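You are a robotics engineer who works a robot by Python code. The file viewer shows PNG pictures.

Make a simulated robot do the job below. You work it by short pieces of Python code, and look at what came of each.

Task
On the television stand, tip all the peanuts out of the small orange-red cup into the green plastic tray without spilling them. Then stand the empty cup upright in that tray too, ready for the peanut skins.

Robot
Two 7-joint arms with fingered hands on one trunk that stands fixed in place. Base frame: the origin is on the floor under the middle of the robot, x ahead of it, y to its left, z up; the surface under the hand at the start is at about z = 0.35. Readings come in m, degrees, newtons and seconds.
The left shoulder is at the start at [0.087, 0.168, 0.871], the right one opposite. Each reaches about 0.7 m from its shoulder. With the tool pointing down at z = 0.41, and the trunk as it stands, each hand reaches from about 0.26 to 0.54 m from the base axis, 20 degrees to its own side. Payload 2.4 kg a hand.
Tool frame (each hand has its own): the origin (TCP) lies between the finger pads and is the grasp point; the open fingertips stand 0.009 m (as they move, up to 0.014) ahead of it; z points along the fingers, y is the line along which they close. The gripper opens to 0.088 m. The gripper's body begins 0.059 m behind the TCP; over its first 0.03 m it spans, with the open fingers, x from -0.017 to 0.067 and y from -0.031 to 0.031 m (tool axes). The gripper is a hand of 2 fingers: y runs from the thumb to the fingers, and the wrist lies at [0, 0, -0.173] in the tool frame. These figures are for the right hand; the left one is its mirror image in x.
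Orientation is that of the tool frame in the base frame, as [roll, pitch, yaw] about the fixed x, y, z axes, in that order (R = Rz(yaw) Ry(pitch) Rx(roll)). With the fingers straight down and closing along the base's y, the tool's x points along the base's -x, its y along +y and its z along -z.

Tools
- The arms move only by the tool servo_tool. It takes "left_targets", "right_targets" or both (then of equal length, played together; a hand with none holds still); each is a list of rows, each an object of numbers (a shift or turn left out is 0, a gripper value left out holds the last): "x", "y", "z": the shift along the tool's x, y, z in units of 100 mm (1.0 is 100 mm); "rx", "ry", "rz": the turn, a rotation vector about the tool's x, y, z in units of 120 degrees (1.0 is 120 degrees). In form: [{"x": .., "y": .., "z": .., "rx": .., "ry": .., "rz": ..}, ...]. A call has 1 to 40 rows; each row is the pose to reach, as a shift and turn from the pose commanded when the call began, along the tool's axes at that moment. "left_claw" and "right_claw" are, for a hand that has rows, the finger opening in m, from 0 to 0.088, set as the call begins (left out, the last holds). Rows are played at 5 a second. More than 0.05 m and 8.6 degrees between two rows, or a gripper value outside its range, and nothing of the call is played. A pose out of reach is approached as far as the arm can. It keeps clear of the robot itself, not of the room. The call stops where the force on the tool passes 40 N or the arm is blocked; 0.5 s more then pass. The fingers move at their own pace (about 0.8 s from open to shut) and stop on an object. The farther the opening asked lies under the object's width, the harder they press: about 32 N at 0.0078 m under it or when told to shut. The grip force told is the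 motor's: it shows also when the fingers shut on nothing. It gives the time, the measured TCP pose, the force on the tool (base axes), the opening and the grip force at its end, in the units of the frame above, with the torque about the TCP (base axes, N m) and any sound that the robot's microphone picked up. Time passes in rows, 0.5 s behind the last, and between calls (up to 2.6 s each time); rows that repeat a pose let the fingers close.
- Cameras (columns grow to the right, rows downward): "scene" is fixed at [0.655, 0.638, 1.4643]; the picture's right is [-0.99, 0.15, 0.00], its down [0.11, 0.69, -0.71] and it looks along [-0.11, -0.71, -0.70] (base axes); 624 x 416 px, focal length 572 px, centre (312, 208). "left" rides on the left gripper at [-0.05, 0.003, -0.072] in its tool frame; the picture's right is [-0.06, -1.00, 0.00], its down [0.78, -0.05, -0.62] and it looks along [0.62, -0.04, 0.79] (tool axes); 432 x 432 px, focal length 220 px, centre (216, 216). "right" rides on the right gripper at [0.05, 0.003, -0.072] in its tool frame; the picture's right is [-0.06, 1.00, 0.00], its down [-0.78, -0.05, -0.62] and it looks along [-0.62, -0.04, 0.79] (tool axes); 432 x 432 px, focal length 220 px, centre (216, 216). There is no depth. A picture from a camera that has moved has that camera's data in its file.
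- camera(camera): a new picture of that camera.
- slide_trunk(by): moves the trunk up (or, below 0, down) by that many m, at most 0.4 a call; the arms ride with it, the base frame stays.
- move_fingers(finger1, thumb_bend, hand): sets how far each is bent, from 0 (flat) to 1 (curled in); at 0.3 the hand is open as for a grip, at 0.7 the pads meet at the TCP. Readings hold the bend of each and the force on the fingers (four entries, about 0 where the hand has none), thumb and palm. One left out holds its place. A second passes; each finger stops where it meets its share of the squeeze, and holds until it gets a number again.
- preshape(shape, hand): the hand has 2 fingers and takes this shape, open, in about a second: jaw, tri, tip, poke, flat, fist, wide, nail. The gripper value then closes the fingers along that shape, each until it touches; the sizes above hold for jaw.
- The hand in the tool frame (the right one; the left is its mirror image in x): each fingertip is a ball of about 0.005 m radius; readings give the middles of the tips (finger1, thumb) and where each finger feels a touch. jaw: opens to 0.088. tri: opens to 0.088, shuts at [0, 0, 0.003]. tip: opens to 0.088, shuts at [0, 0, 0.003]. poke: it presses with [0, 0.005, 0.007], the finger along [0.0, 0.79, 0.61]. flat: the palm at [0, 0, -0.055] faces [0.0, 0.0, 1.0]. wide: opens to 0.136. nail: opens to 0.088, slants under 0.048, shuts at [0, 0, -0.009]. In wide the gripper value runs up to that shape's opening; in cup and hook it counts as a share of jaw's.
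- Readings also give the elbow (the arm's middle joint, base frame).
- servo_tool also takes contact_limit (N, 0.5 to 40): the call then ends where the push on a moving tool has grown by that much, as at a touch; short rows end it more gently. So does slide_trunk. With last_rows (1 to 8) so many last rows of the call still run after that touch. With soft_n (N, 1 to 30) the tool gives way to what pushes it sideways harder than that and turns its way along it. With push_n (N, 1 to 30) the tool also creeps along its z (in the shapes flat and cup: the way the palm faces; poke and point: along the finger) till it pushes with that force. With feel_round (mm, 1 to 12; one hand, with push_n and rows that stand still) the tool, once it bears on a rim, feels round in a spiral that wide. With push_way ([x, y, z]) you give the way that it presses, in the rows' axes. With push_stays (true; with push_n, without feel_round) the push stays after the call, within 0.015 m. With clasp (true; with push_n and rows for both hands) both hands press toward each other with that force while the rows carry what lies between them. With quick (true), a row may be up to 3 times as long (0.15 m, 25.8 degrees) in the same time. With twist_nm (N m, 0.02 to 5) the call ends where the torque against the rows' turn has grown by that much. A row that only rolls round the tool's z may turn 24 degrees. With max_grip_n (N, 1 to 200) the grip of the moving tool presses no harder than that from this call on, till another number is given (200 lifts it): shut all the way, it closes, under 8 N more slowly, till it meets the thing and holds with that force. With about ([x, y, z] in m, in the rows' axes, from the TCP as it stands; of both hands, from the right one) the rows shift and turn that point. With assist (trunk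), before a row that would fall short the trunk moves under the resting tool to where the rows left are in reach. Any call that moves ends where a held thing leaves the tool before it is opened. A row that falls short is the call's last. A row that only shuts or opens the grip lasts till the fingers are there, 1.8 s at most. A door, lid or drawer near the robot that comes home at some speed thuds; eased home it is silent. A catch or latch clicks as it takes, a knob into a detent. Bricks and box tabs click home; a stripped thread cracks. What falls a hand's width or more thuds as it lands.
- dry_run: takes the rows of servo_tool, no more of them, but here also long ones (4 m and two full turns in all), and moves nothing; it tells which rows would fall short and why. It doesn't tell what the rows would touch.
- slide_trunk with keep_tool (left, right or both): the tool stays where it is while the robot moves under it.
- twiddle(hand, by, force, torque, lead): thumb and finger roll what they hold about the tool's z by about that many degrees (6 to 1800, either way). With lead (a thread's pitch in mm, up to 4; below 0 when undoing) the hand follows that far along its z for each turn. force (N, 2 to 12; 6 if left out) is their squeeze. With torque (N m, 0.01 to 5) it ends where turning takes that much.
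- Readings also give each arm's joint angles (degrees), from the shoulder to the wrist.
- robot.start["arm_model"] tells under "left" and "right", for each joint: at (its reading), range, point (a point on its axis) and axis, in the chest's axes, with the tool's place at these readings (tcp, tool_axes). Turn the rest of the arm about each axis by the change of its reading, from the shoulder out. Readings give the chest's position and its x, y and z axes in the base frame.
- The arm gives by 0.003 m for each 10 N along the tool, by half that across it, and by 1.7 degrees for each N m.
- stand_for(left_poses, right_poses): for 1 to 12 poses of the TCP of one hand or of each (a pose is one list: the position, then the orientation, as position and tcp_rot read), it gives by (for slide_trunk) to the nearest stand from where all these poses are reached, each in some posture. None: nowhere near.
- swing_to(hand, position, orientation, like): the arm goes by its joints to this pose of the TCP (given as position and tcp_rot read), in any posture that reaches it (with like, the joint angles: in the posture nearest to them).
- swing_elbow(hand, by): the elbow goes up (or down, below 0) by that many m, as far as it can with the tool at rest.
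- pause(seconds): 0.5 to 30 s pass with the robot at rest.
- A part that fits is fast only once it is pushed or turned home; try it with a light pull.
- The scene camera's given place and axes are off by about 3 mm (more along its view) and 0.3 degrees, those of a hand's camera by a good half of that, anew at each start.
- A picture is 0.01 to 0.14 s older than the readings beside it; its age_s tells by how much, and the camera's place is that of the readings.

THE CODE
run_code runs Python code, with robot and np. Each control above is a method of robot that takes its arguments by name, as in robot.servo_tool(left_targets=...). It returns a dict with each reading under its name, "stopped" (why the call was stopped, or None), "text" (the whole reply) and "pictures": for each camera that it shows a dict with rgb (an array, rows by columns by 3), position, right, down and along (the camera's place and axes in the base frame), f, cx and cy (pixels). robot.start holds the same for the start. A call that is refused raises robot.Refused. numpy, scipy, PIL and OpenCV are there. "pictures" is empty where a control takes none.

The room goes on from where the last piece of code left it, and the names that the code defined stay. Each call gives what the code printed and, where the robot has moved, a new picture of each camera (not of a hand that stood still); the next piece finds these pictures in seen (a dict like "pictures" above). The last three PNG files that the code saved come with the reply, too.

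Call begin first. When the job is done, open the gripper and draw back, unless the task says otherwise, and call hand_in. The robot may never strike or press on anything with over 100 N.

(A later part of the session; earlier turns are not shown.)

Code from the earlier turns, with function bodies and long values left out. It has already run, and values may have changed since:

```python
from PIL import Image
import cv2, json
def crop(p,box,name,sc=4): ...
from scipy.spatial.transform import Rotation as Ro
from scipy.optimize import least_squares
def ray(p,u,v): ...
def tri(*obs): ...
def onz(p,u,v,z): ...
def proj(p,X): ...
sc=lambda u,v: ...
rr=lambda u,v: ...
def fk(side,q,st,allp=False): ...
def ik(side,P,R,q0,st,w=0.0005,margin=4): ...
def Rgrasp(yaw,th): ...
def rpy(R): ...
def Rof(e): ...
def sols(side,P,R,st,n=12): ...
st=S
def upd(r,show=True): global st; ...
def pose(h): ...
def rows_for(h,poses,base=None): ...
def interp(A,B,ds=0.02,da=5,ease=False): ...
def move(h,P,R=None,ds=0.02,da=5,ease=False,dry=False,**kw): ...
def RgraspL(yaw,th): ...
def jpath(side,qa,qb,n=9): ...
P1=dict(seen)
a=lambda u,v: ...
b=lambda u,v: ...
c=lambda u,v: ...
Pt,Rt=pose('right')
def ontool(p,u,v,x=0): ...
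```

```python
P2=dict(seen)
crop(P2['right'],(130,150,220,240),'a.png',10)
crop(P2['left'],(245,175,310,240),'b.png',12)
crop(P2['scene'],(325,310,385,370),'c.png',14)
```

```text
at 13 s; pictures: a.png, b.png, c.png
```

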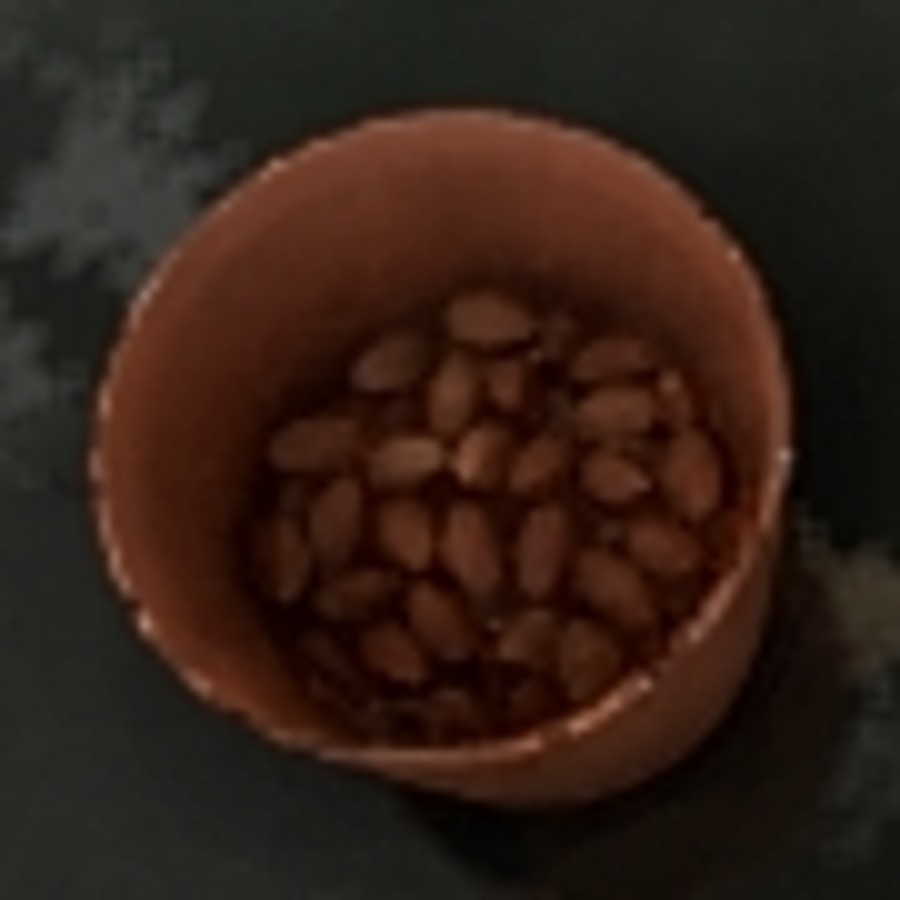

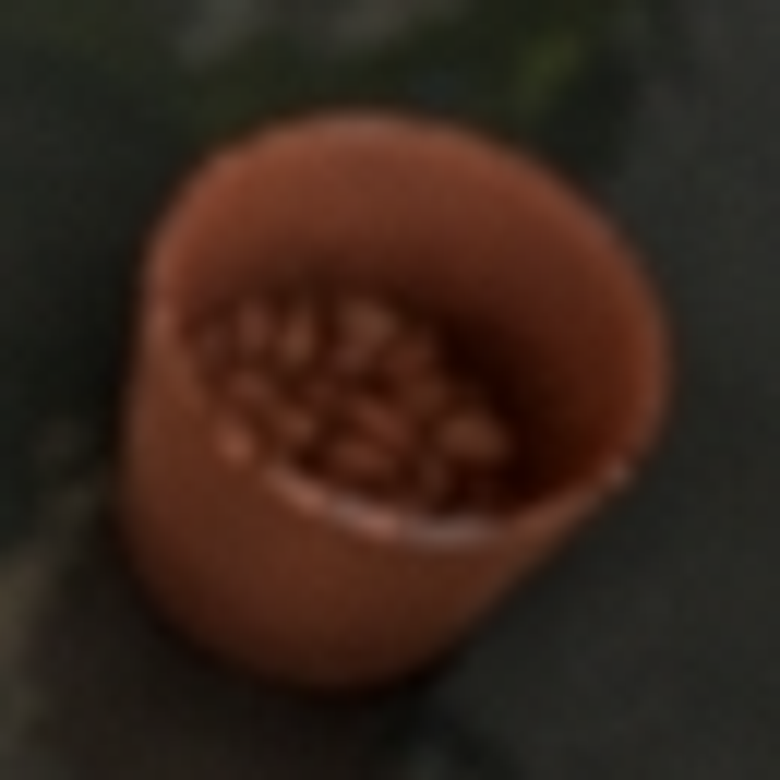

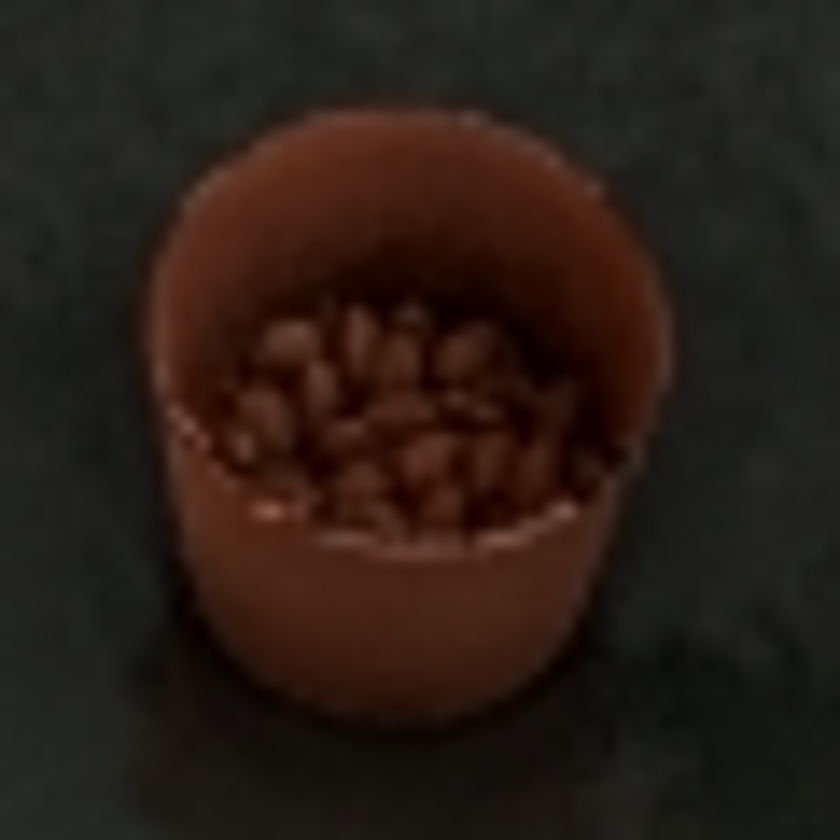

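```python
a=lambda u,v:(P2['right'],130+u/10,150+v/10)
b=lambda u,v:(P2['left'],245+u/12,175+v/12)
c=lambda u,v:(P2['scene'],325+u/14,310+v/14)
rimo=[a(460,107),a(275,160),a(135,305),a(92,460),a(138,628),a(290,745),a(440,762),a(645,692),a(790,455),a(738,252),a(620,145),
b(360,110),b(215,160),b(145,280),b(220,450),b(440,548),b(630,478),b(672,370),b(590,200),
c(400,105),c(200,185),c(147,330),c(175,425),c(430,556),c(575,518),c(672,340),c(600,185)]
baso=[a(540,808),a(660,770),a(740,680),b(330,692),b(200,640),b(130,545),b(440,655),c(400,730),c(260,680),c(540,675)]
def res(x):
    cx,cy,zr,Rr,zb,Rb=x
    e=[np.hypot(*(onz(*o,zr)[:2]-[cx,cy]))-Rr for o in rimo]+[np.hypot(*(onz(*o,zb)[:2]-[cx,cy]))-Rb for o in baso]
    return np.array(e)
def onz(p,u,v,z):
    o,d=ray(p,u,v);return o+d*(z-o[2])/d[2]
s=least_squares(res,[0.463,-0.032,0.41,0.04,0.35,0.03]);print(s.x,np.round(s.fun*1000,1))
CUP=s.x
```

```text
[ 0.4629 -0.028   0.4135  0.0404  0.3489  0.0312] [ 0.1 -0.5 -1.4 -1.5 -1.5 -1.8 -2.1 -0.8  0.3 -0.1  0.1  1.4  0.3  1.4  1.8  1.9  0.8  0.7  1.2  0.6 -0.3 -0.9 -0.8 -0.6  0.5  0.5  0.7 -0.9 -0.8 -0.6  1.5
 -0.1  0.1  1.6 -0.2 -0.9  0.5]
at 13 s; pictures: none, as the robot has not moved
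```

```python
TA,TB,TC,TD=map(np.array,([0.7852,-0.4868],[0.5707,-0.5153],[0.5308,-0.226],[0.7462,-0.1948]))
TCEN=(TA+TB+TC+TD)/4;TU=(TC+TD-TA-TB);TL=np.linalg.norm(TU)/2;TU/=2*TL;TV=np.array([TU[1],-TU[0]]);TW=(TA+TD-TB-TC)@TV/2
ZR,ZF=0.517,0.468
print(TCEN,TU,TL,TW)
def traypts():
    out=[]
    for f in np.linspace(0,1,7):
        ins=0.003+0.012*f;l=TL/2-ins;w=TW/2-ins;z=ZR+(ZF-ZR)*f
        for s in np.linspace(-1,1,70):
            for uu,vv in((s*l,w),(s*l,-w),(l,s*w),(-l,s*w)):
                out.append([*(TCEN+TU*uu+TV*vv),z])
    return np.array(out)
from scipy.spatial import cKDTree
TT=cKDTree(traypts())
H=[]
for sg in(1,-1):
    H+=[(0,sg*.042,.003,.007),(0,sg*.041,-.012,.011),(0,sg*.037,-.03,.012),(0,sg*.03,-.043,.011),(0,sg*.022,-.055,.012)]
    for z in(-.062,-.075,-.088):
        for x in(-.014,.014):H.append((x,sg*.029,z,.004))
        for x in(.04,.064):H.append((x,sg*.013,z,.004))
H+=[(0,0,-.105,.025),(0.04,0,-.1,.006),(0,0,-.135,.036),(0,0,-.173,.038)]
H=np.array(H)
HG=0.041;CH=0.0645;CR=0.0402;Cr=0.031
def cupframe(th,dz=0.0):
    # cup axes (h,side,up) and base centre in the tool frame
    Rg=Rgrasp(0,th);return Rg.T,Rg.T@np.array([dz,0,-HG])
def cuppts(th):
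    M,b=cupframe(th);an=np.linspace(0,2*np.pi,24,endpoint=False)
    p=np.r_[np.c_[CR*np.cos(an),CR*np.sin(an),0*an+CH],np.c_[Cr*np.cos(an),Cr*np.sin(an),0*an]]
    return p@M.T+b
def clear(P,R,th):
    X=H[:,:3]@R.T+P;d=TT.query(X)[0]-H[:,3];fl=X[:,2]-H[:,3]-ZF
    Cc=cuppts(th)@R.T+P
    return round(d.min(),3),np.round(H[d.argmin(),:3],3).tolist(),round(fl.min(),3),'cup',round(TT.query(Cc)[0].min(),3),round(Cc[:,2].min()-ZF,3)
def pourpose(T,th,phi,yaw,lip):
    ph=np.radians(phi);l=np.array([np.cos(ph),np.sin(ph),0]);ax=np.cross([0,0,1],l)
    Rc=Ro.from_rotvec(ax*np.radians(T)).as_matrix();R=Rc@Rgrasp(0,th)
    g=np.radians(yaw)-np.arctan2(R[1,2],R[0,2]);Rz=Ro.from_rotvec([0,0,g]).as_matrix();R=Rz@R
    M,b=cupframe(th);lt=M@(l*CR+[0,0,CH])+b
    return np.array(lip)-R@lt,R,np.degrees(g)+phi
for th,phi in((25,60),(30,55),(30,45)):
    print('th',th,'phi',phi);q=np.array([50,20,-20,70,20,-30,90.])
    for T,z in((0,.60),(30,.575),(60,.54),(80,.515),(100,.51),(115,.515),(130,.52),(140,.53)):
        P,R,beta=pourpose(T,th,phi,-18,[0.655,-0.365,z]);q,e1,e2=ik('right',P,R,q,st,w=0.003)
        print(T,np.round(P,3),'beta',round(beta),'pitch',round(np.degrees(np.arcsin(R[2,2]))),clear(P,R,th),np.round(q),round(e1,4))
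    P=np.array([0.668,-0.43,ZF+HG]);R=Rgrasp(-20,th);q,e1,e2=ik('right',P,R,np.array([50,20,-20,70,20,-30,90.]),st,w=0.003);print('place',clear(P,R,th),np.round(q),e1)
```

```text
[ 0.6582 -0.3557] [-0.1345  0.9909] 0.29331506098391874 0.21701169993275532
th 25 phi 60
0 [ 0.625 -0.392  0.576] beta 42 pitch -25 (np.float64(0.065), [0.0, 0.041, -0.012], np.float64(0.1), 'cup', np.float64(0.041), np.float64(0.067)) [ 47.  31.   3.  83.  13. -48. 105.] 0.0
30 [ 0.631 -0.405  0.575] beta 59 pitch -36 (np.float64(0.068), [0.0, -0.037, -0.03], np.float64(0.08), 'cup', np.float64(0.041), np.float64(0.056)) [ 57.  40. -10.  75.  25. -56.  76.] 0.0
60 [ 0.649 -0.405  0.563] beta 82 pitch -37 (np.float64(0.054), [0.0, -0.037, -0.03], np.float64(0.055), 'cup', np.float64(0.056), np.float64(0.048)) [ 64.  43. -24.  66.  29. -50.  43.] 0.0
80 [ 0.658 -0.395  0.551] beta 95 pitch -31 (np.float64(0.049), [-0.014, -0.029, -0.062], np.float64(0.038), 'cup', np.float64(0.066), np.float64(0.045)) [ 64.  44. -32.  66.  23. -40.  31.] 0.0
100 [ 0.659 -0.381  0.554] beta 104 pitch -22 (np.float64(0.04), [0.014, -0.029, -0.088], np.float64(0.042), 'cup', np.float64(0.066), np.float64(0.042)) [ 60.  44. -34.  70.   6. -34.  29.] 0.0
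115 [ 0.656 -0.369  0.561] beta 108 pitch -13 (np.float64(0.033), [0.014, -0.029, -0.088], np.float64(0.053), 'cup', np.float64(0.066), np.float64(0.047)) [ 55.  43. -31.  73. -12. -31.  30.] 0.0
130 [ 0.652 -0.358  0.566] beta 110 pitch -4 (np.float64(0.025), [0.014, -0.029, -0.088], np.float64(0.042), 'cup', np.float64(0.064), np.float64(0.052)) [ 51.  39. -27.  74. -36. -28.  34.] 0.0
140 [ 0.65  -0.35   0.574] beta 110 pitch 2 (np.float64(0.021), [0.04, 0.0, -0.1], np.float64(0.039), 'cup', np.float64(0.067), np.float64(0.062)) [ 49.  37. -25.  74. -53. -27.  39.] 0.0
place (np.float64(0.013), [0.0, 0.0, -0.135], np.float64(0.033), 'cup', np.float64(0.026), np.float64(0.0)) [ 62.  29.  -6.  45.  17. -23.  99.] 5.362115436322321e-07
th 30 phi 55
0 [ 0.623 -0.389  0.576] beta 37 pitch -30 (np.float64(0.065), [0.0, 0.041, -0.012], np.float64(0.1), 'cup', np.float64(0.04), np.float64(0.067)) [ 49.  32.   0.  83.  16. -54. 106.] 0.0
30 [ 0.63  -0.404  0.575] beta 58 pitch -43 (np.float64(0.07), [0.0, -0.041, -0.012], np.float64(0.081), 'cup', np.float64(0.04), np.float64(0.056)) [ 61.  40. -12.  72.  28. -63.  72.] 0.0
60 [ 0.653 -0.405  0.563] beta 87 pitch -43 (np.float64(0.057), [0.0, -0.037, -0.03], np.float64(0.056), 'cup', np.float64(0.06), np.float64(0.048)) [ 69.  41. -25.  61.  33. -55.  33.] 0.0
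80 [ 0.661 -0.394  0.551] beta 102 pitch -35 (np.float64(0.051), [0.0, -0.037, -0.03], np.float64(0.04), 'cup', np.float64(0.066), np.float64(0.045)) [ 67.  43. -32.  63.  28. -44.  20.] 0.0
100 [ 0.661 -0.38   0.554] beta 111 pitch -24 (np.float64(0.043), [0.014, -0.029, -0.088], np.float64(0.044), 'cup', np.float64(0.066), np.float64(0.042)) [ 61.  43. -33.  69.  10. -35.  20.] 0.0
115 [ 0.657 -0.369  0.561] beta 115 pitch -14 (np.float64(0.032), [0.064, -0.013, -0.088], np.float64(0.054), 'cup', np.float64(0.065), np.float64(0.047)) [ 55.  41. -29.  73. -11. -31.  23.] 0.0
130 [ 0.651 -0.358  0.566] beta 117 pitch -3 (np.float64(0.024), [0.04, 0.0, -0.1], np.float64(0.04), 'cup', np.float64(0.063), np.float64(0.052)) [ 49.  36. -22.  74. -38. -25.  29.] 0.0
140 [ 0.648 -0.351  0.574] beta 117 pitch 4 (np.float64(0.018), [0.04, 0.0, -0.1], np.float64(0.035), 'cup', np.float64(0.065), np.float64(0.062)) [ 47.  33. -19.  73. -60. -24.  38.] 0.0
place (np.float64(0.02), [0.0, 0.042, 0.003], np.float64(0.033), 'cup', np.float64(0.026), np.float64(-0.0)) [ 64.  30.  -8.  44.  20. -29.  99.] 5.812159445402615e-07
th 30 phi 45
0 [ 0.619 -0.383  0.576] beta 27 pitch -30 (np.float64(0.064), [0.0, 0.041, -0.012], np.float64(0.1), 'cup', np.float64(0.037), np.float64(0.067)) [ 48.  32.   1.  85.  15. -55. 106.] 0.0
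30 [ 0.623 -0.399  0.575] beta 47 pitch -48 (np.float64(0.068), [0.0, -0.041, -0.012], np.float64(0.083), 'cup', np.float64(0.036), np.float64(0.056)) [ 63.  38. -10.  72.  28. -69.  73.] 0.0
60 [ 0.651 -0.405  0.563] beta 84 pitch -51 (np.float64(0.056), [0.0, -0.041, -0.012], np.float64(0.06), 'cup', np.float64(0.058), np.float64(0.048)) [ 75.  38. -23.  53.  34. -63.  24.] 0.0
80 [ 0.662 -0.394  0.551] beta 104 pitch -44 (np.float64(0.053), [0.0, -0.037, -0.03], np.float64(0.044), 'cup', np.float64(0.065), np.float64(0.045)) [ 72.  39. -30.  56.  33. -52.   5.] 0.0
100 [ 0.662 -0.379  0.554] beta 116 pitch -31 (np.float64(0.05), [0.064, -0.013, -0.088], np.float64(0.048), 'cup', np.float64(0.067), np.float64(0.042)) [ 65.  43. -34.  67.  21. -42.   2.] 0.0
115 [ 0.657 -0.369  0.561] beta 121 pitch -20 (np.float64(0.03), [0.064, -0.013, -0.088], np.float64(0.058), 'cup', np.float64(0.065), np.float64(0.047)) [ 58.  43. -31.  74.   2. -36.   6.] 0.0
130 [ 0.651 -0.358  0.566] beta 124 pitch -8 (np.float64(0.018), [0.064, -0.013, -0.088], np.float64(0.043), 'cup', np.float64(0.063), np.float64(0.052)) [ 50.  38. -23.  76. -23. -29.  11.] 0.0
140 [ 0.646 -0.352  0.574] beta 124 pitch -1 (np.float64(0.016), [0.064, -0.013, -0.088], np.float64(0.04), 'cup', np.float64(0.064), np.float64(0.062)) [ 46.  34. -17.  76. -43. -25.  17.] 0.0
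place (np.float64(0.02), [0.0, 0.042, 0.003], np.float64(0.033), 'cup', np.float64(0.026), np.float64(-0.0)) [ 64.  30.  -8.  44.  20. -29.  99.] 5.812159445402615e-07
at 13 s; pictures: none, as the robot has not moved
```

```python
TH=28;YG=20
RG=Rgrasp(YG,TH);PG=np.array([CUP[0],CUP[1],0.349+HG])
r=upd(robot.preshape(shape='wide',hand='right'),False)
pre=PG-RG[:,2]*0.065+[0,0,0.005]
r=move('right',pre,RG,ds=0.015,ease=True,right_claw=0.11,contact_limit=8)
print(pre,st['right_elbow'],st['right_fingertips'])
```

```text
stopped: None t 20.0
left [0.4187, 0.2017, 0.6697] [-179.5, 69.9, 135.5] F [0.3, -0.5, 0.3] T [-0.02, -0.01, 0.01] w 0.0879 0.1 q [0.9, 56.1, 27.1, 136.0, -88.5, 47.0, -112.2]
right [0.4067, -0.0471, 0.4245] [179.5, -61.8, 20.4] F [-1.0, 0.3, 0.2] T [0.03, -0.01, 0.03] w 0.1105 0.0 q [1.5, 14.3, -26.3, 117.2, -13.1, -32.3, 108.4]
[ 0.409  -0.0476  0.4255] [0.0422, -0.2224, 0.521] [[0.0, 0.0599, -0.0034], [0.0002, -0.0601, -0.0038]]
at 20 s; pictures: scene, right
```

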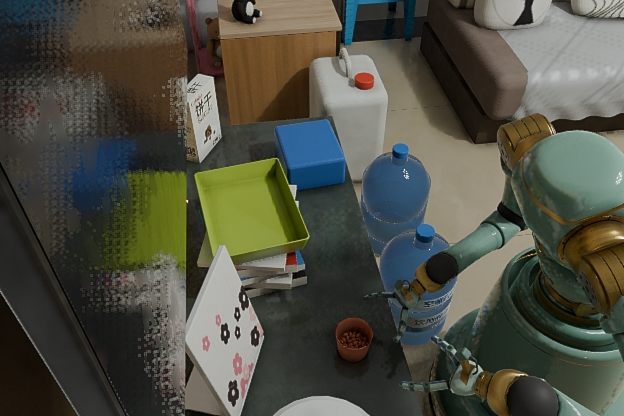

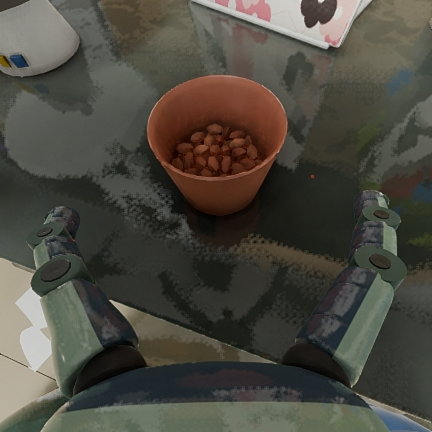

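```python
P3=dict(seen)
def overlay(p,circles,name,box=None,sc=4):
    im=np.asarray(p['rgb']).astype(np.uint8);im=cv2.resize(im,None,fx=sc,fy=sc,interpolation=cv2.INTER_CUBIC)
    for pts in circles:
        for u,v in proj(p,pts): cv2.circle(im,(int(u*sc),int(v*sc)),2,(0,255,255),-1)
    im=Image.fromarray(im)
    if box: im=im.crop([x*sc for x in box])
    im.save(name)
def circ(x,y,z,r,n=48):
    an=np.linspace(0,2*np.pi,n,endpoint=False);return np.c_[x+r*np.cos(an),y+r*np.sin(an),0*an+z]
overlay(P3['right'],[circ(CUP[0],CUP[1],CUP[2],CUP[3]),circ(CUP[0],CUP[1],CUP[4],CUP[5])],'a.png',(130,60,330,230),6)
r=upd(robot.swing_elbow(hand='right',by=0.06));print(st['right_elbow'])
```

```text
stopped: None t 21.5
left [0.4187, 0.2014, 0.6698] [-179.6, 69.9, 135.5] F [0.1, 0.4, -1.1] T [0.01, 0.0, 0.03] w 0.0879 0.1 q [0.8, 56.0, 27.1, 136.1, -88.6, 47.0, -112.3]
right [0.4076, -0.0495, 0.4247] [179.4, -62.0, 20.4] F [0.1, -0.7, 0.2] T [-0.02, -0.01, 0.01] w 0.1105 0.1 q [35.9, 41.5, -72.4, 116.9, -35.5, -52.2, 168.4]
[0.1734, -0.3274, 0.5707]
at 21 s; pictures: scene, a.png
```

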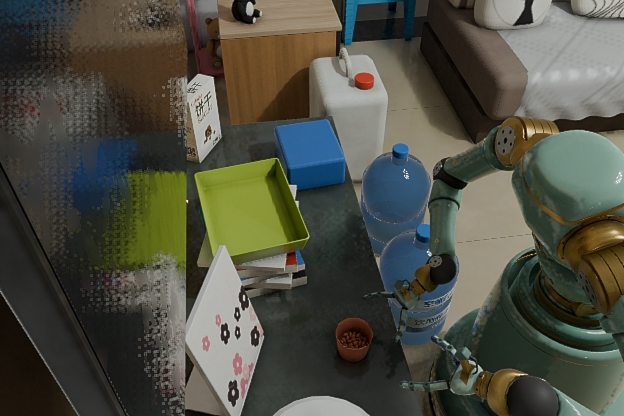

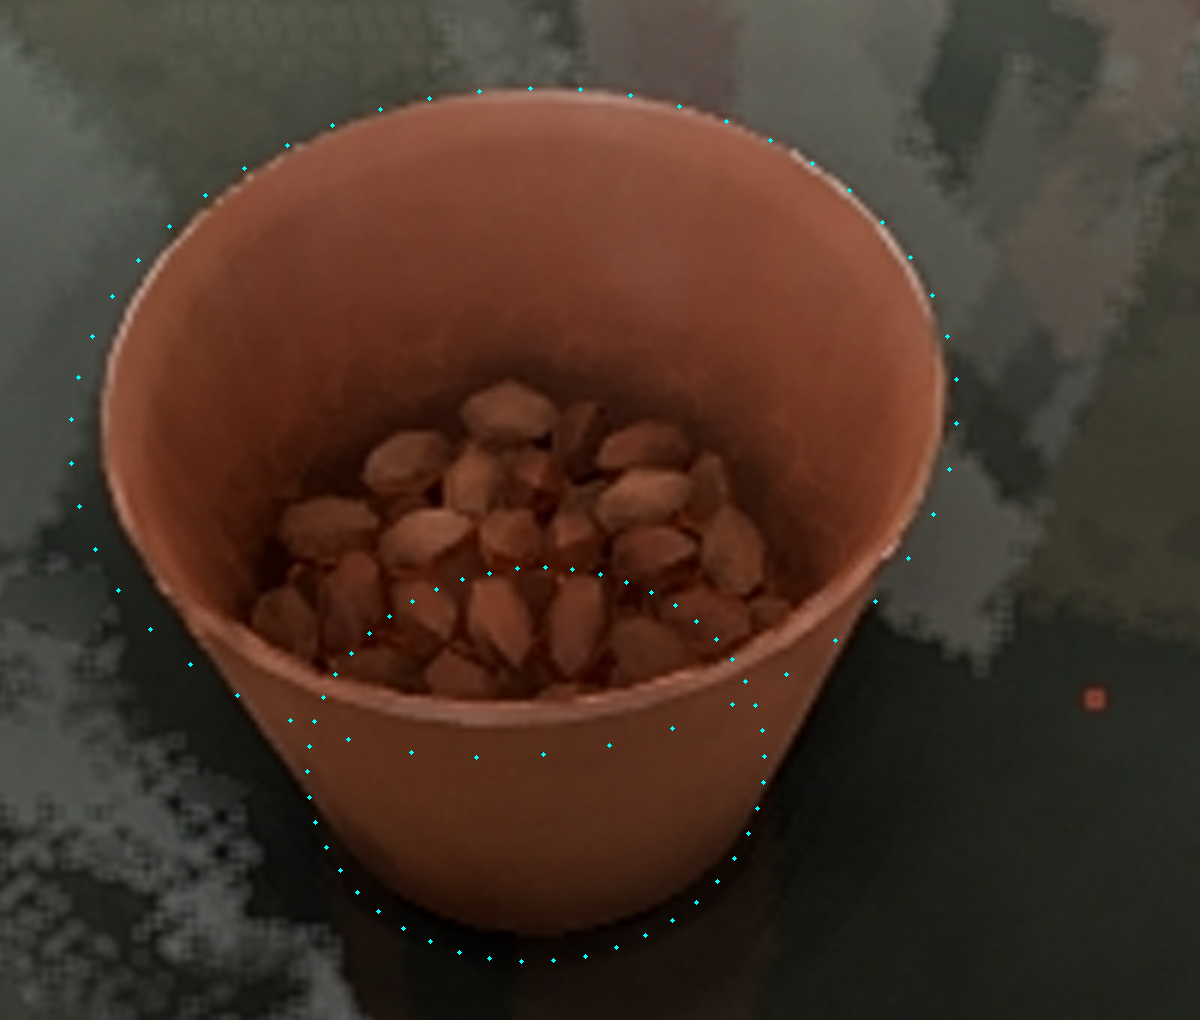

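```python
d=lambda u,v:(P3['right'],130+u/6,60+v/6)
rim3=[d(540,89),d(330,132),d(160,270),d(102,420),d(150,570),d(310,686),d(500,727),d(700,688),d(890,555),d(946,390),d(885,222),d(730,122)]
bas3=[d(545,936),d(400,890),d(690,885),d(460,923),d(620,922)]
def fit(rim,bas,x0):
    def res(x):
        cx,cy,zr,Rr,zb,Rb=x
        return np.array([np.hypot(*(onz(*o,zr)[:2]-[cx,cy]))-Rr for o in rim]+[np.hypot(*(onz(*o,zb)[:2]-[cx,cy]))-Rb for o in bas]+[(zb-0.35)*0.2])
    s=least_squares(res,x0);print(s.x,np.round(np.std(s.fun)*1000,2));return s.x
f1=fit(rimo[:11]+rim3,baso[:3]+bas3,CUP)
f2=fit(rimo+rim3*3,baso+bas3*3,CUP)
r=upd(robot.swing_elbow(hand='right',by=-0.035));print(st['right_elbow'])
```

```text
[ 0.464  -0.0288  0.4139  0.039   0.3554  0.0313] 0.62
[ 0.4642 -0.0281  0.4133  0.0395  0.3501  0.0303] 1.38
stopped: None t 22.6
left [0.4188, 0.2016, 0.6697] [-179.5, 69.9, 135.5] F [0.1, 0.0, 0.4] T [0.0, 0.01, -0.03] w 0.0879 0.0 q [0.9, 56.0, 27.0, 136.0, -88.6, 46.9, -112.3]
right [0.409, -0.0484, 0.4253] [179.5, -62.0, 20.4] F [-0.4, 0.8, -0.9] T [0.01, 0.01, 0.0] w 0.1105 0.1 q [14.8, 31.1, -45.9, 117.0, -29.6, -40.6, 143.4]
[0.0994, -0.2916, 0.5387]
at 23 s; pictures: scene
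```

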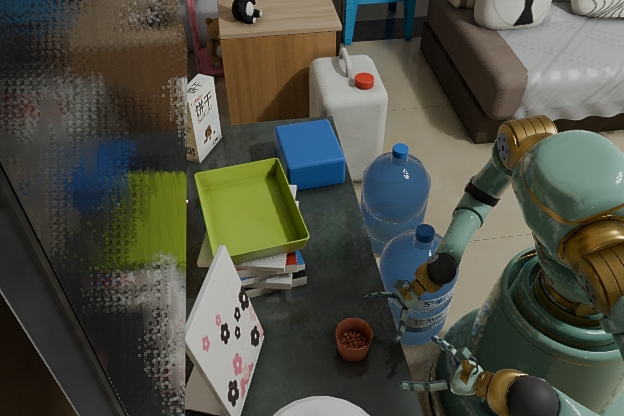

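```python
CR=0.039;Cr=0.030;CH=0.0635
PG=np.array([0.464,-0.0285,0.3905])
r=move('right',PG,RG,ds=0.008,contact_limit=4)
print(PG-pose('right')[0])
p=robot.camera(camera='left')['pictures']['left'];crop(p,(220,130,380,270),'a.png',6)
```

```text
stopped: None t 25.8
left [0.4187, 0.2017, 0.6697] [-179.5, 69.9, 135.5] F [0.3, -0.9, 0.3] T [0.01, 0.0, 0.0] w 0.0879 0.0 q [0.8, 56.0, 27.1, 136.1, -88.6, 47.0, -112.3]
right [0.4631, -0.0278, 0.3895] [179.5, -62.0, 20.4] F [-0.2, 0.0, -0.1] T [0.02, 0.01, 0.01] w 0.1105 0.1 q [24.1, 22.0, -45.9, 98.6, -27.9, -33.3, 142.5]
[ 0.0009 -0.0007  0.001 ]
at 26 s; pictures: scene, right, a.png
```

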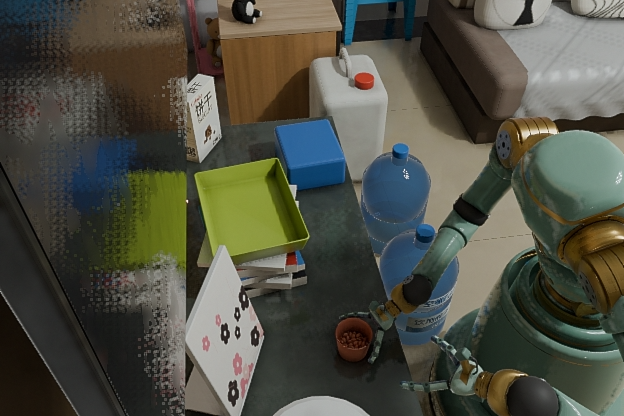

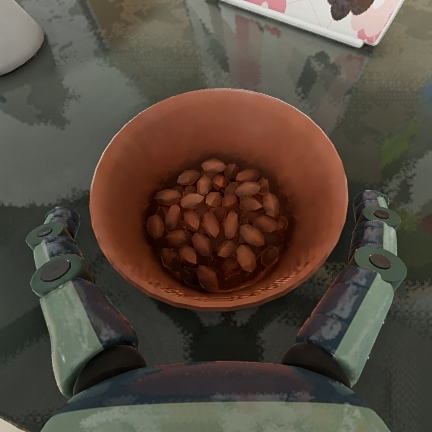

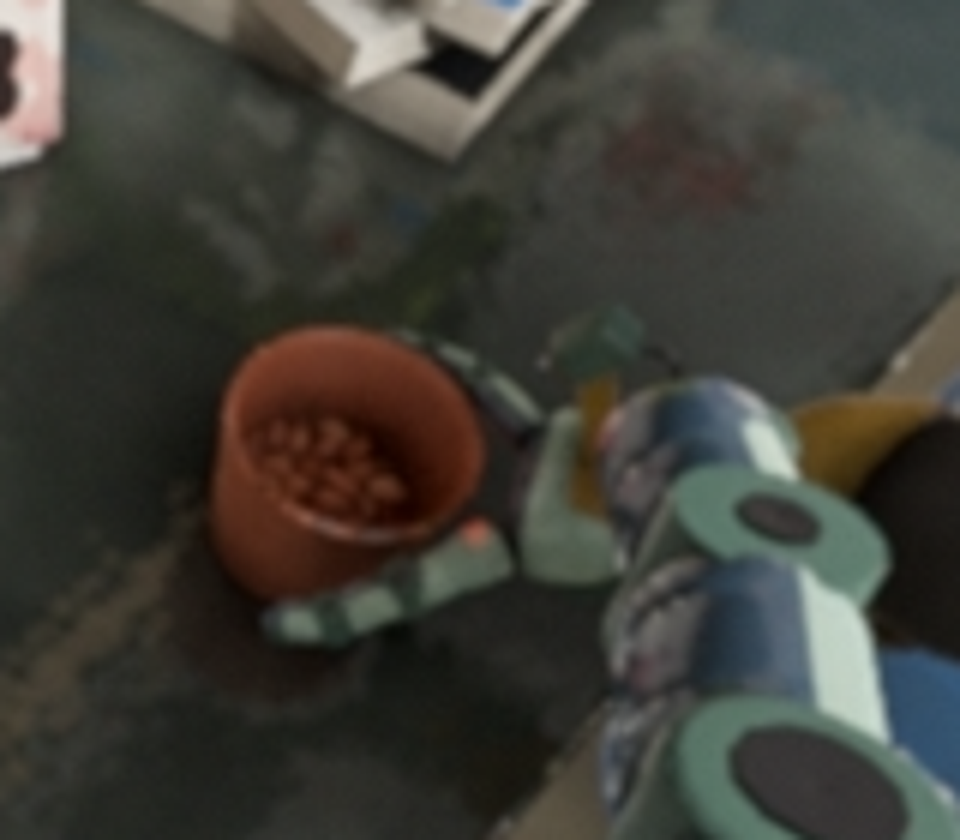

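```python
Z={'x':0}
r=upd(robot.servo_tool(right_targets=[Z]*4,right_claw=0.09,max_grip_n=7))
r=upd(robot.servo_tool(right_targets=[Z]*8,right_claw=0.0,max_grip_n=7))
print(r['text'])
p=robot.camera(camera='left')['pictures']['left'];crop(p,(220,130,380,270),'a.png',6)
p=robot.camera(camera='right')['pictures']['right'];crop(p,(0,0,432,432),'b.png',2)
```

```text
stopped: None t 27.4
left [0.4187, 0.2017, 0.6697] [-179.5, 69.9, 135.5] F [1.2, 0.1, 0.3] T [0.01, -0.02, -0.02] w 0.0879 0.0 q [0.8, 56.0, 27.1, 136.1, -88.6, 47.0, -112.3]
right [0.463, -0.0278, 0.3895] [179.5, -62.0, 20.4] F [0.7, 0.7, -0.2] T [0.0, 0.01, 0.0] w 0.0878 0.0 q [24.1, 22.0, -45.9, 98.6, -27.9, -33.3, 142.5]
stopped: None t 29.9
left [0.4188, 0.2017, 0.6697] [-179.5, 69.9, 135.5] F [0.0, -0.5, 0.5] T [-0.02, -0.02, -0.03] w 0.0879 0.0 q [0.8, 56.0, 27.1, 136.1, -88.6, 47.0, -112.3]
right [0.4631, -0.0278, 0.3894] [179.5, -62.0, 20.4] F [-1.0, 0.6, 0.8] T [0.03, 0.02, -0.04] w 0.068 6.9 q [24.1, 22.0, -45.9, 98.6, -27.9, -33.3, 142.5]
time_s: 29.9
left_position: [0.4188, 0.2017, 0.6697]
left_tcp_rot: [-179.5, 69.9, 135.5]
left_ft_force: [0.0, -0.5, 0.5]
left_mean force: [-0.02, 0.09, 0.05]
left_torque: [-0.02, -0.02, -0.03]
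left_grip_width: 0.0879
left_grip_force: 0.0
left_shape: jaw
left_bend: [0.3, 0.3]
left_finger forces: [0.1, 0.0, 0.0, 0.0, 0.0, 0.0]
left_fingertips: [[0.0003, 0.0483, 0.0027], [0.0002, -0.0501, 0.0033]]
left_joint angles: [0.8, 56.0, 27.1, 136.1, -88.6, 47.0, -112.3]
left_elbow: [0.0825, 0.3987, 0.6392]
right_position: [0.4631, -0.0278, 0.3894]
right_tcp_rot: [179.5, -62.0, 20.4]
right_ft_force: [-1.0, 0.6, 0.8]
right_mean force: [0.26, -0.11, -0.02]
right_torque: [0.03, 0.02, -0.04]
right_grip_width: 0.068
right_grip_force: 6.9
right_shape: wide
right_bend: [0.4, 0.38]
right_finger forces: [7.1, 0.0, 0.0, 0.0, 7.2, 0.1]
right_fingertips: [[0.0001, 0.038, 0.0036], [0.0, -0.0412, 0.0022]]
right_touch: [[0.0007, 0.0355, 0.0013], [-0.0004, -0.0381, 0.0005]]
right_joint angles: [24.1, 22.0, -45.9, 98.6, -27.9, -33.3, 142.5]
right_elbow: [0.1428, -0.2485, 0.5224]
right joints allow a turn about the tool's z of: [60.0, -360.0]
trunk travel left (down, up): [-0.015, 0.835]
chest position: [0.0947, 0.0004, 0.7872]
chest axes: [[0.9292, -0.0003, -0.3695], [0.0, 1.0, -0.0009], [0.3695, 0.0008, 0.9292]]
at 30 s; pictures: scene, right, a.png, b.png
```

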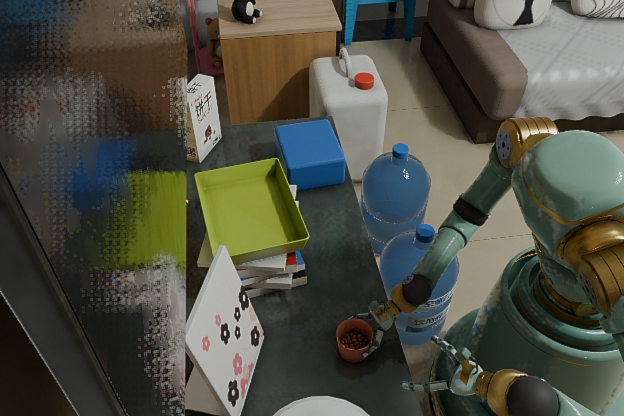

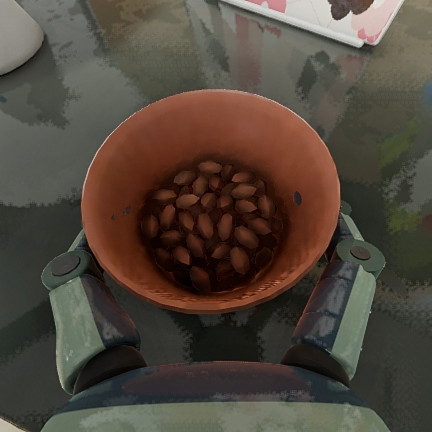

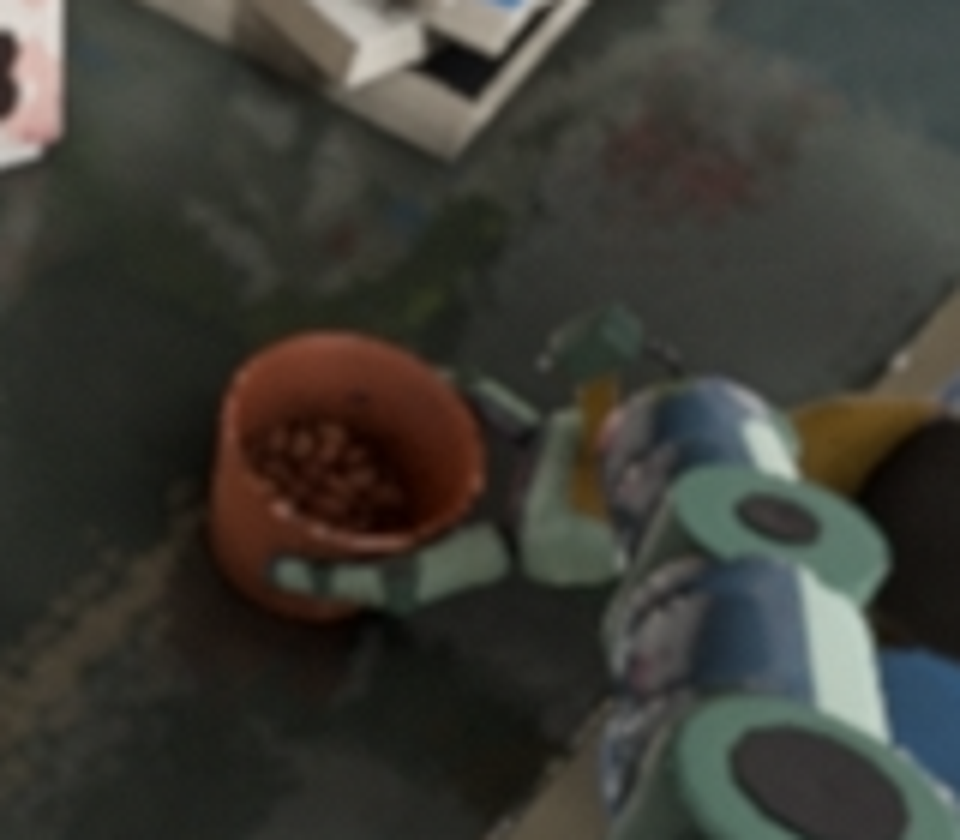

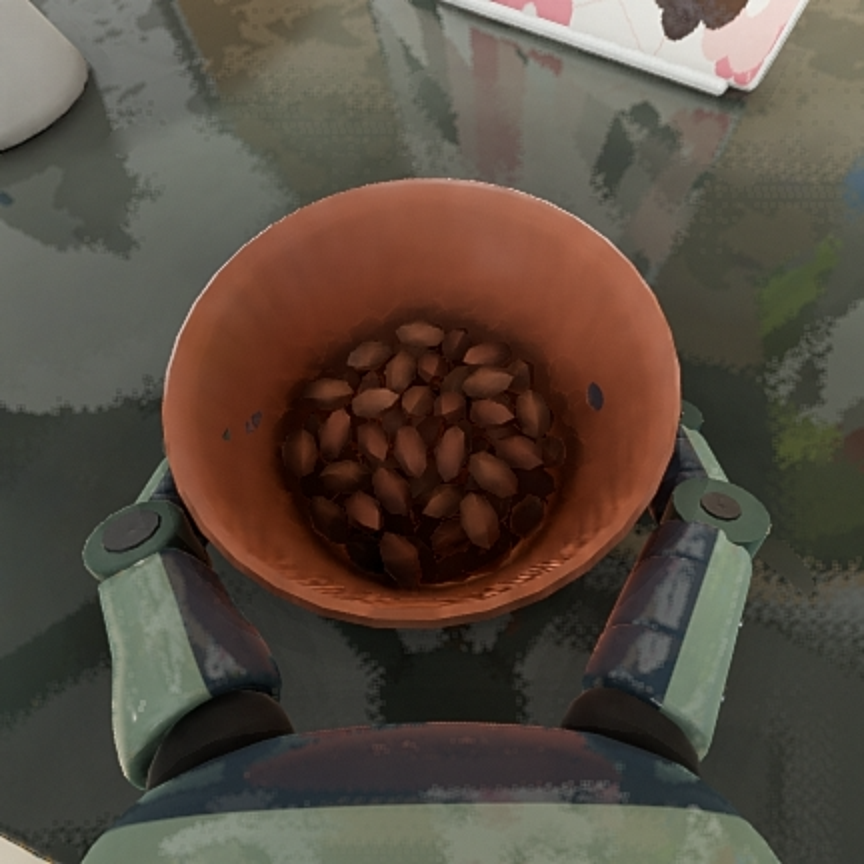

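```python
P4=dict(seen)
r0=robot.pause(seconds=2);print(r0['right_ft_force'],r0.get('right_mean force'))
P,R=pose('right')
r=move('right',P+[0,0,0.03],R,ds=0.006,ease=True)
r=robot.pause(seconds=2);upd(r);print(r.get('right_mean force'),r['right_finger forces'],r['right_touch'])
```

```text
[-0.4, 0.3, -0.5] [-0.14, -0.01, 0.06]
stopped: None t 33.7
left [0.4188, 0.2016, 0.6697] [-179.5, 69.9, 135.5] F [-0.5, 0.1, -0.2] T [0.01, -0.05, 0.01] w 0.0879 0.0 q [0.8, 56.0, 27.3, 136.1, -88.5, 47.0, -112.2]
right [0.4645, -0.0282, 0.4199] [179.5, -61.9, 20.6] F [-0.9, 0.4, -1.4] T [-0.04, 0.01, 0.04] w 0.067 6.7 q [26.2, 25.3, -48.0, 106.2, -23.2, -40.1, 140.8]
stopped: None t 35.7
left [0.4188, 0.2016, 0.6696] [-179.5, 69.9, 135.5] F [0.0, 0.2, -0.8] T [0.0, 0.04, 0.03] w 0.0879 0.0 q [0.8, 56.0, 27.2, 136.1, -88.5, 47.0, -112.2]
right [0.4646, -0.0281, 0.42] [179.5, -62.0, 20.4] F [-0.3, -0.6, -0.1] T [0.01, -0.02, 0.01] w 0.067 6.7 q [26.2, 25.3, -47.9, 106.2, -23.2, -40.0, 140.8]
[-0.03, -0.23, -1.23] [6.8, 0.1, 0.0, 0.0, 7.0, 0.0] [[0.0004, 0.0356, 0.0008], [0.0, -0.0364, 0.0007]]
at 36 s; pictures: scene, right
```

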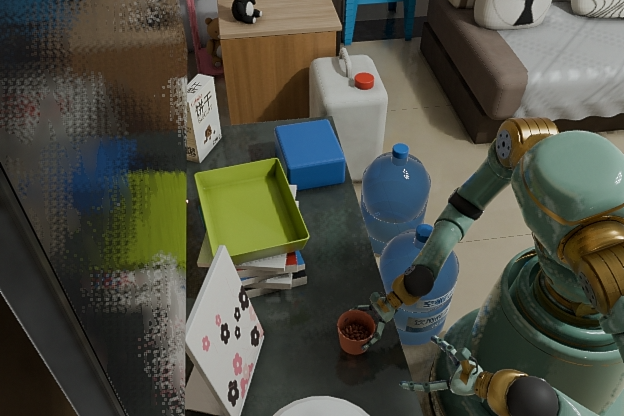

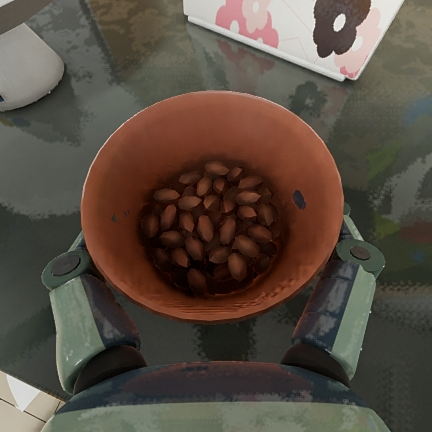

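```python
P5=dict(seen)
CAMR=dict(position=np.array([0.05,0.003,-0.072]))
def toolcam(p,P,R):
    q=dict(p);q['position']=R.T@(np.array(p['position'])-P)
    for k in('right','down','along'):q[k]=R.T@np.array(p[k])
    return q
TC_=toolcam(P5['right'],*pose('right'));print({k:np.round(v,4) for k,v in TC_.items() if k!='rgb'})
def cupfit(p,name=None,x0=None):
    im=np.asarray(p['rgb']).astype(np.float32);r_,g_,b_=im[...,0],im[...,1],im[...,2]
    m=((r_>1.35*g_)&(r_>1.55*b_)&(r_>25)).astype(np.uint8)
    m=cv2.morphologyEx(m,cv2.MORPH_OPEN,np.ones((3,3),np.uint8))
    cs,_=cv2.findContours(m,cv2.RETR_EXTERNAL,cv2.CHAIN_APPROX_NONE);cn=max(cs,key=cv2.contourArea)[:,0,:]+0.5
    cn=cn[::6];cam=dict(TC_)
    rays=np.array([ray(cam,u,v)[1] for u,v in cn]);o=cam['position']
    def geo(x):
        n=Ro.from_rotvec([0,x[3],0]).apply(Ro.from_rotvec([0,0,x[4]]).apply([1,0,0]));return x[:3],n
    def f(x):
        c,n=geo(x);t=((c-o)@n)/(rays@n);X=o+rays*t[:,None];return np.linalg.norm(X-c,axis=1)-CR
    s=least_squares(f,[0.02,0,-0.011,np.radians(28),0],loss='soft_l1',f_scale=0.0003)
    c,n=geo(s.x)
    print('rim centre',np.round(c,4),'slant',round(np.degrees(s.x[3]),1),'side',round(np.degrees(s.x[4]),1),'rms',round(np.median(abs(s.fun))*1000,2),'base',np.round(c-n*CH,4))
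    return c,n
cupfit(P4['right']);cupfit(P5['right'])
r=robot.pause(seconds=5);cupfit(robot.camera(camera='right')['pictures']['right']);print(r.get('right_mean force'),r['right_grip_width'])
```

```text
{'position': array([ 0.0519,  0.0032, -0.0715]), 'right': array([-0.0622,  0.9981,  0.001 ]), 'down': array([-0.7841, -0.0483, -0.6187]), 'along': array([-0.6175, -0.0392,  0.7856]), 'f': np.float64(219.8), 'cx': np.float64(216.0), 'cy': np.float64(216.0), 'age_s': np.float64(0.024)}
rim centre [ 0.0196 -0.0012 -0.0105] slant 27.4 side 0.8 rms 0.12 base [-0.0368 -0.0021  0.0187]
rim centre [ 0.0188 -0.0006 -0.0128] slant 28.3 side 1.3 rms 0.34 base [-0.037  -0.0021  0.0173]
rim centre [ 0.0187 -0.0004 -0.0124] slant 28.6 side 2.1 rms 0.33 base [-0.037  -0.0027  0.0179]
[-0.01, 0.12, -1.06] 0.0688
at 41 s; pictures: scene
```

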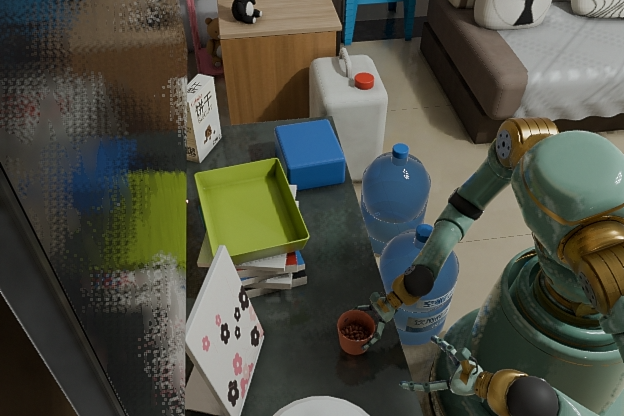

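```python
r=move('right',[0.47,-0.05,0.595],Rgrasp(17,TH),ds=0.02,ease=True)
r=move('right',[0.52,-0.33,0.60],Rgrasp(-12,TH),ds=0.02,da=3,ease=True)
print(st['right_elbow'],r['right_touch'],r['right_finger forces'])
cupfit(robot.camera(camera='right')['pictures']['right'])
```

```text
stopped: None t 44.0
left [0.4188, 0.2015, 0.6697] [-179.5, 69.9, 135.5] F [0.0, 0.1, 0.9] T [0.05, -0.01, 0.03] w 0.0879 0.1 q [0.8, 56.0, 27.3, 136.2, -88.5, 47.0, -112.2]
right [0.469, -0.0514, 0.5953] [-179.6, -61.5, 16.8] F [-0.1, -0.8, -1.1] T [-0.01, 0.02, 0.02] w 0.0688 6.6 q [41.9, 30.5, -41.9, 136.6, 1.6, -76.7, 130.4]
stopped: None t 49.8
left [0.4191, 0.2006, 0.6691] [-179.5, 70.0, 135.5] F [-0.2, 0.2, 0.3] T [0.04, -0.01, -0.02] w 0.0879 0.0 q [0.8, 55.9, 27.1, 136.1, -88.6, 47.0, -112.3]
right [0.5215, -0.3301, 0.5985] [-179.1, -62.1, -12.6] F [0.9, -0.3, -1.7] T [0.0, 0.02, -0.02] w 0.0688 6.9 q [23.5, 60.0, -6.2, 120.7, 17.1, -56.4, 141.7]
[0.1397, -0.3982, 0.6439] [[0.0, 0.036, 0.0012], [0.0005, -0.037, 0.0012]] [7.2, 0.0, 0.1, 0.0, 7.4, 0.0]
rim centre [ 0.0191 -0.0005 -0.0128] slant 27.3 side 1.6 rms 0.6 base [-0.0372 -0.0023  0.0164]
at 50 s; pictures: scene, right
```

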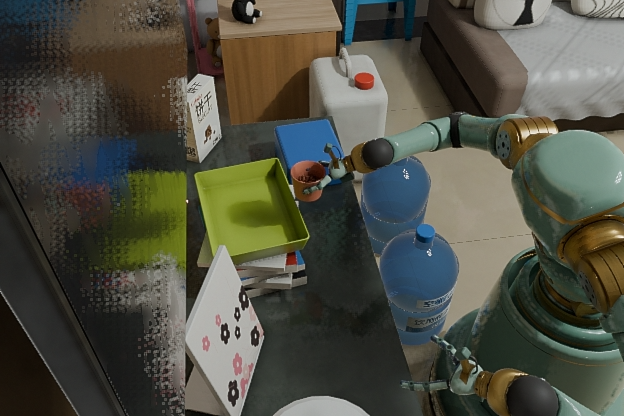

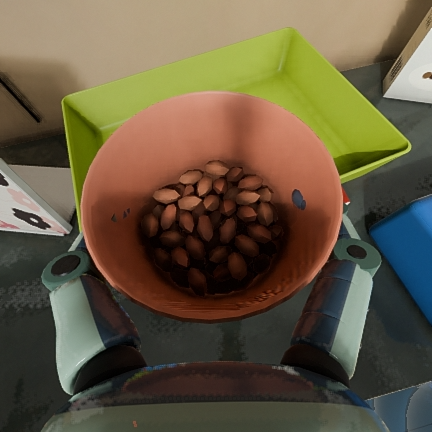

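```python
r=move('left',[0.51,-0.06,0.65],RgraspL(-60,0),ds=0.02,da=4,ease=True)
PHI=58;YAW=-18
Tk=[0,30,60,80,100,115,130,140];Zk=[.60,.575,.538,.513,.508,.513,.520,.53]
Yk=[-.375,-.375,-.375,-.37,-.365,-.36,-.355,-.352]
def PP(T):
    P,R,beta=pourpose(T,TH,PHI,YAW,[0.657,np.interp(T,Tk,Yk),np.interp(T,Tk,Zk)]);return P,R
for T in range(0,141,10):print(T,np.round(PP(T)[0],3),clear(*PP(T),TH))
path=interp(pose('right'),PP(0),0.03,6)+[PP(T) for T in range(5,141,5)]
print(len(path));print(robot.dry_run(right_targets=rows_for('right',path))['text'])
```

```text
stopped: None t 54.7
left [0.5111, -0.061, 0.6511] [-178.2, 89.6, 122.0] F [-0.2, 0.6, 0.1] T [0.02, -0.01, -0.04] w 0.0879 0.0 q [48.2, 19.6, -35.7, 110.1, -116.7, 31.2, -115.1]
right [0.5217, -0.3306, 0.5981] [-179.0, -62.1, -12.7] F [0.5, 0.1, -1.1] T [0.02, 0.0, -0.01] w 0.0686 7.2 q [23.6, 60.9, -6.7, 120.9, 17.0, -56.3, 142.8]
0 [ 0.627 -0.4    0.578] (np.float64(0.067), [0.0, 0.041, -0.012], np.float64(0.101), 'cup', np.float64(0.043), np.float64(0.068))
10 [ 0.627 -0.405  0.576] (np.float64(0.074), [0.0, 0.041, -0.012], np.float64(0.093), 'cup', np.float64(0.04), np.float64(0.063))
20 [ 0.629 -0.41   0.576] (np.float64(0.074), [0.0, -0.037, -0.03], np.float64(0.087), 'cup', np.float64(0.04), np.float64(0.059))
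30 [ 0.634 -0.414  0.575] (np.float64(0.07), [0.0, -0.037, -0.03], np.float64(0.08), 'cup', np.float64(0.043), np.float64(0.057))
40 [ 0.64  -0.416  0.57 ] (np.float64(0.064), [0.0, -0.037, -0.03], np.float64(0.071), 'cup', np.float64(0.046), np.float64(0.052))
50 [ 0.647 -0.416  0.566] (np.float64(0.059), [0.0, -0.037, -0.03], np.float64(0.061), 'cup', np.float64(0.05), np.float64(0.048))
60 [ 0.654 -0.414  0.561] (np.float64(0.055), [0.0, -0.037, -0.03], np.float64(0.053), 'cup', np.float64(0.051), np.float64(0.046))
70 [ 0.659 -0.407  0.554] (np.float64(0.052), [0.0, -0.037, -0.03], np.float64(0.044), 'cup', np.float64(0.057), np.float64(0.044))
80 [ 0.662 -0.399  0.548] (np.float64(0.05), [-0.014, -0.029, -0.062], np.float64(0.036), 'cup', np.float64(0.062), np.float64(0.043))
90 [ 0.662 -0.389  0.55 ] (np.float64(0.048), [0.014, -0.029, -0.088], np.float64(0.037), 'cup', np.float64(0.067), np.float64(0.043))
100 [ 0.662 -0.38   0.55 ] (np.float64(0.039), [0.014, -0.029, -0.088], np.float64(0.039), 'cup', np.float64(0.068), np.float64(0.04))
110 [ 0.66  -0.369  0.556] (np.float64(0.034), [0.014, -0.029, -0.088], np.float64(0.046), 'cup', np.float64(0.068), np.float64(0.043))
120 [ 0.657 -0.358  0.56 ] (np.float64(0.029), [0.014, -0.029, -0.088], np.float64(0.047), 'cup', np.float64(0.068), np.float64(0.047))
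130 [ 0.654 -0.348  0.564] (np.float64(0.022), [0.0, 0.0, -0.135], np.float64(0.039), 'cup', np.float64(0.068), np.float64(0.052))
140 [ 0.651 -0.338  0.572] (np.float64(0.016), [0.0, 0.0, -0.135], np.float64(0.035), 'cup', np.float64(0.07), np.float64(0.062))
33
every row is in reach
right fingertips at the last pose, as now bent (base frame): [[0.662, -0.307, 0.595], [0.644, -0.37, 0.552]]
at 55 s; pictures: scene, left
```

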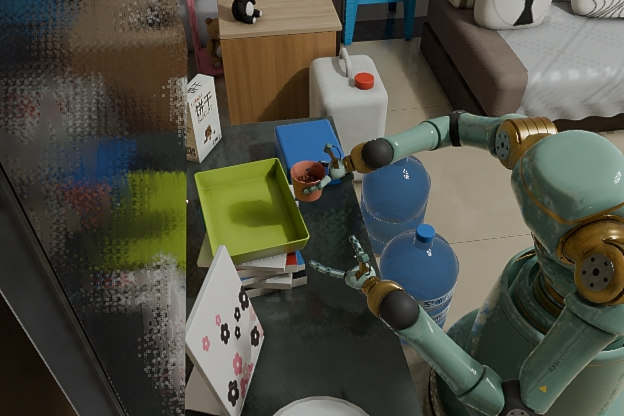

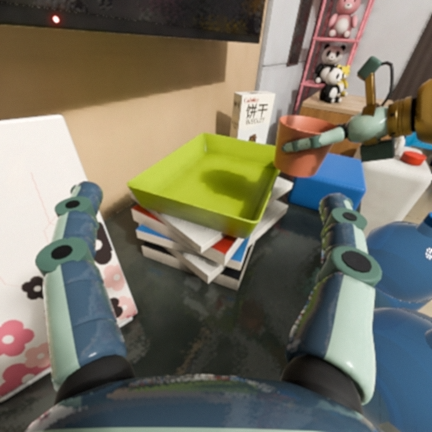

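```python
P6=dict(seen)
crop(P6['left'],(260,40,432,200),'a.png',7)
crop(P6['scene'],(280,125,420,215),'b.png',9)
Pt,Rt=pose('right')
Hw=H[:,:3]@Rt.T+Pt
overlay(P6['left'],[Hw],'c.png',(260,40,432,200),7)
```

```text
at 55 s; pictures: a.png, b.png, c.png
```

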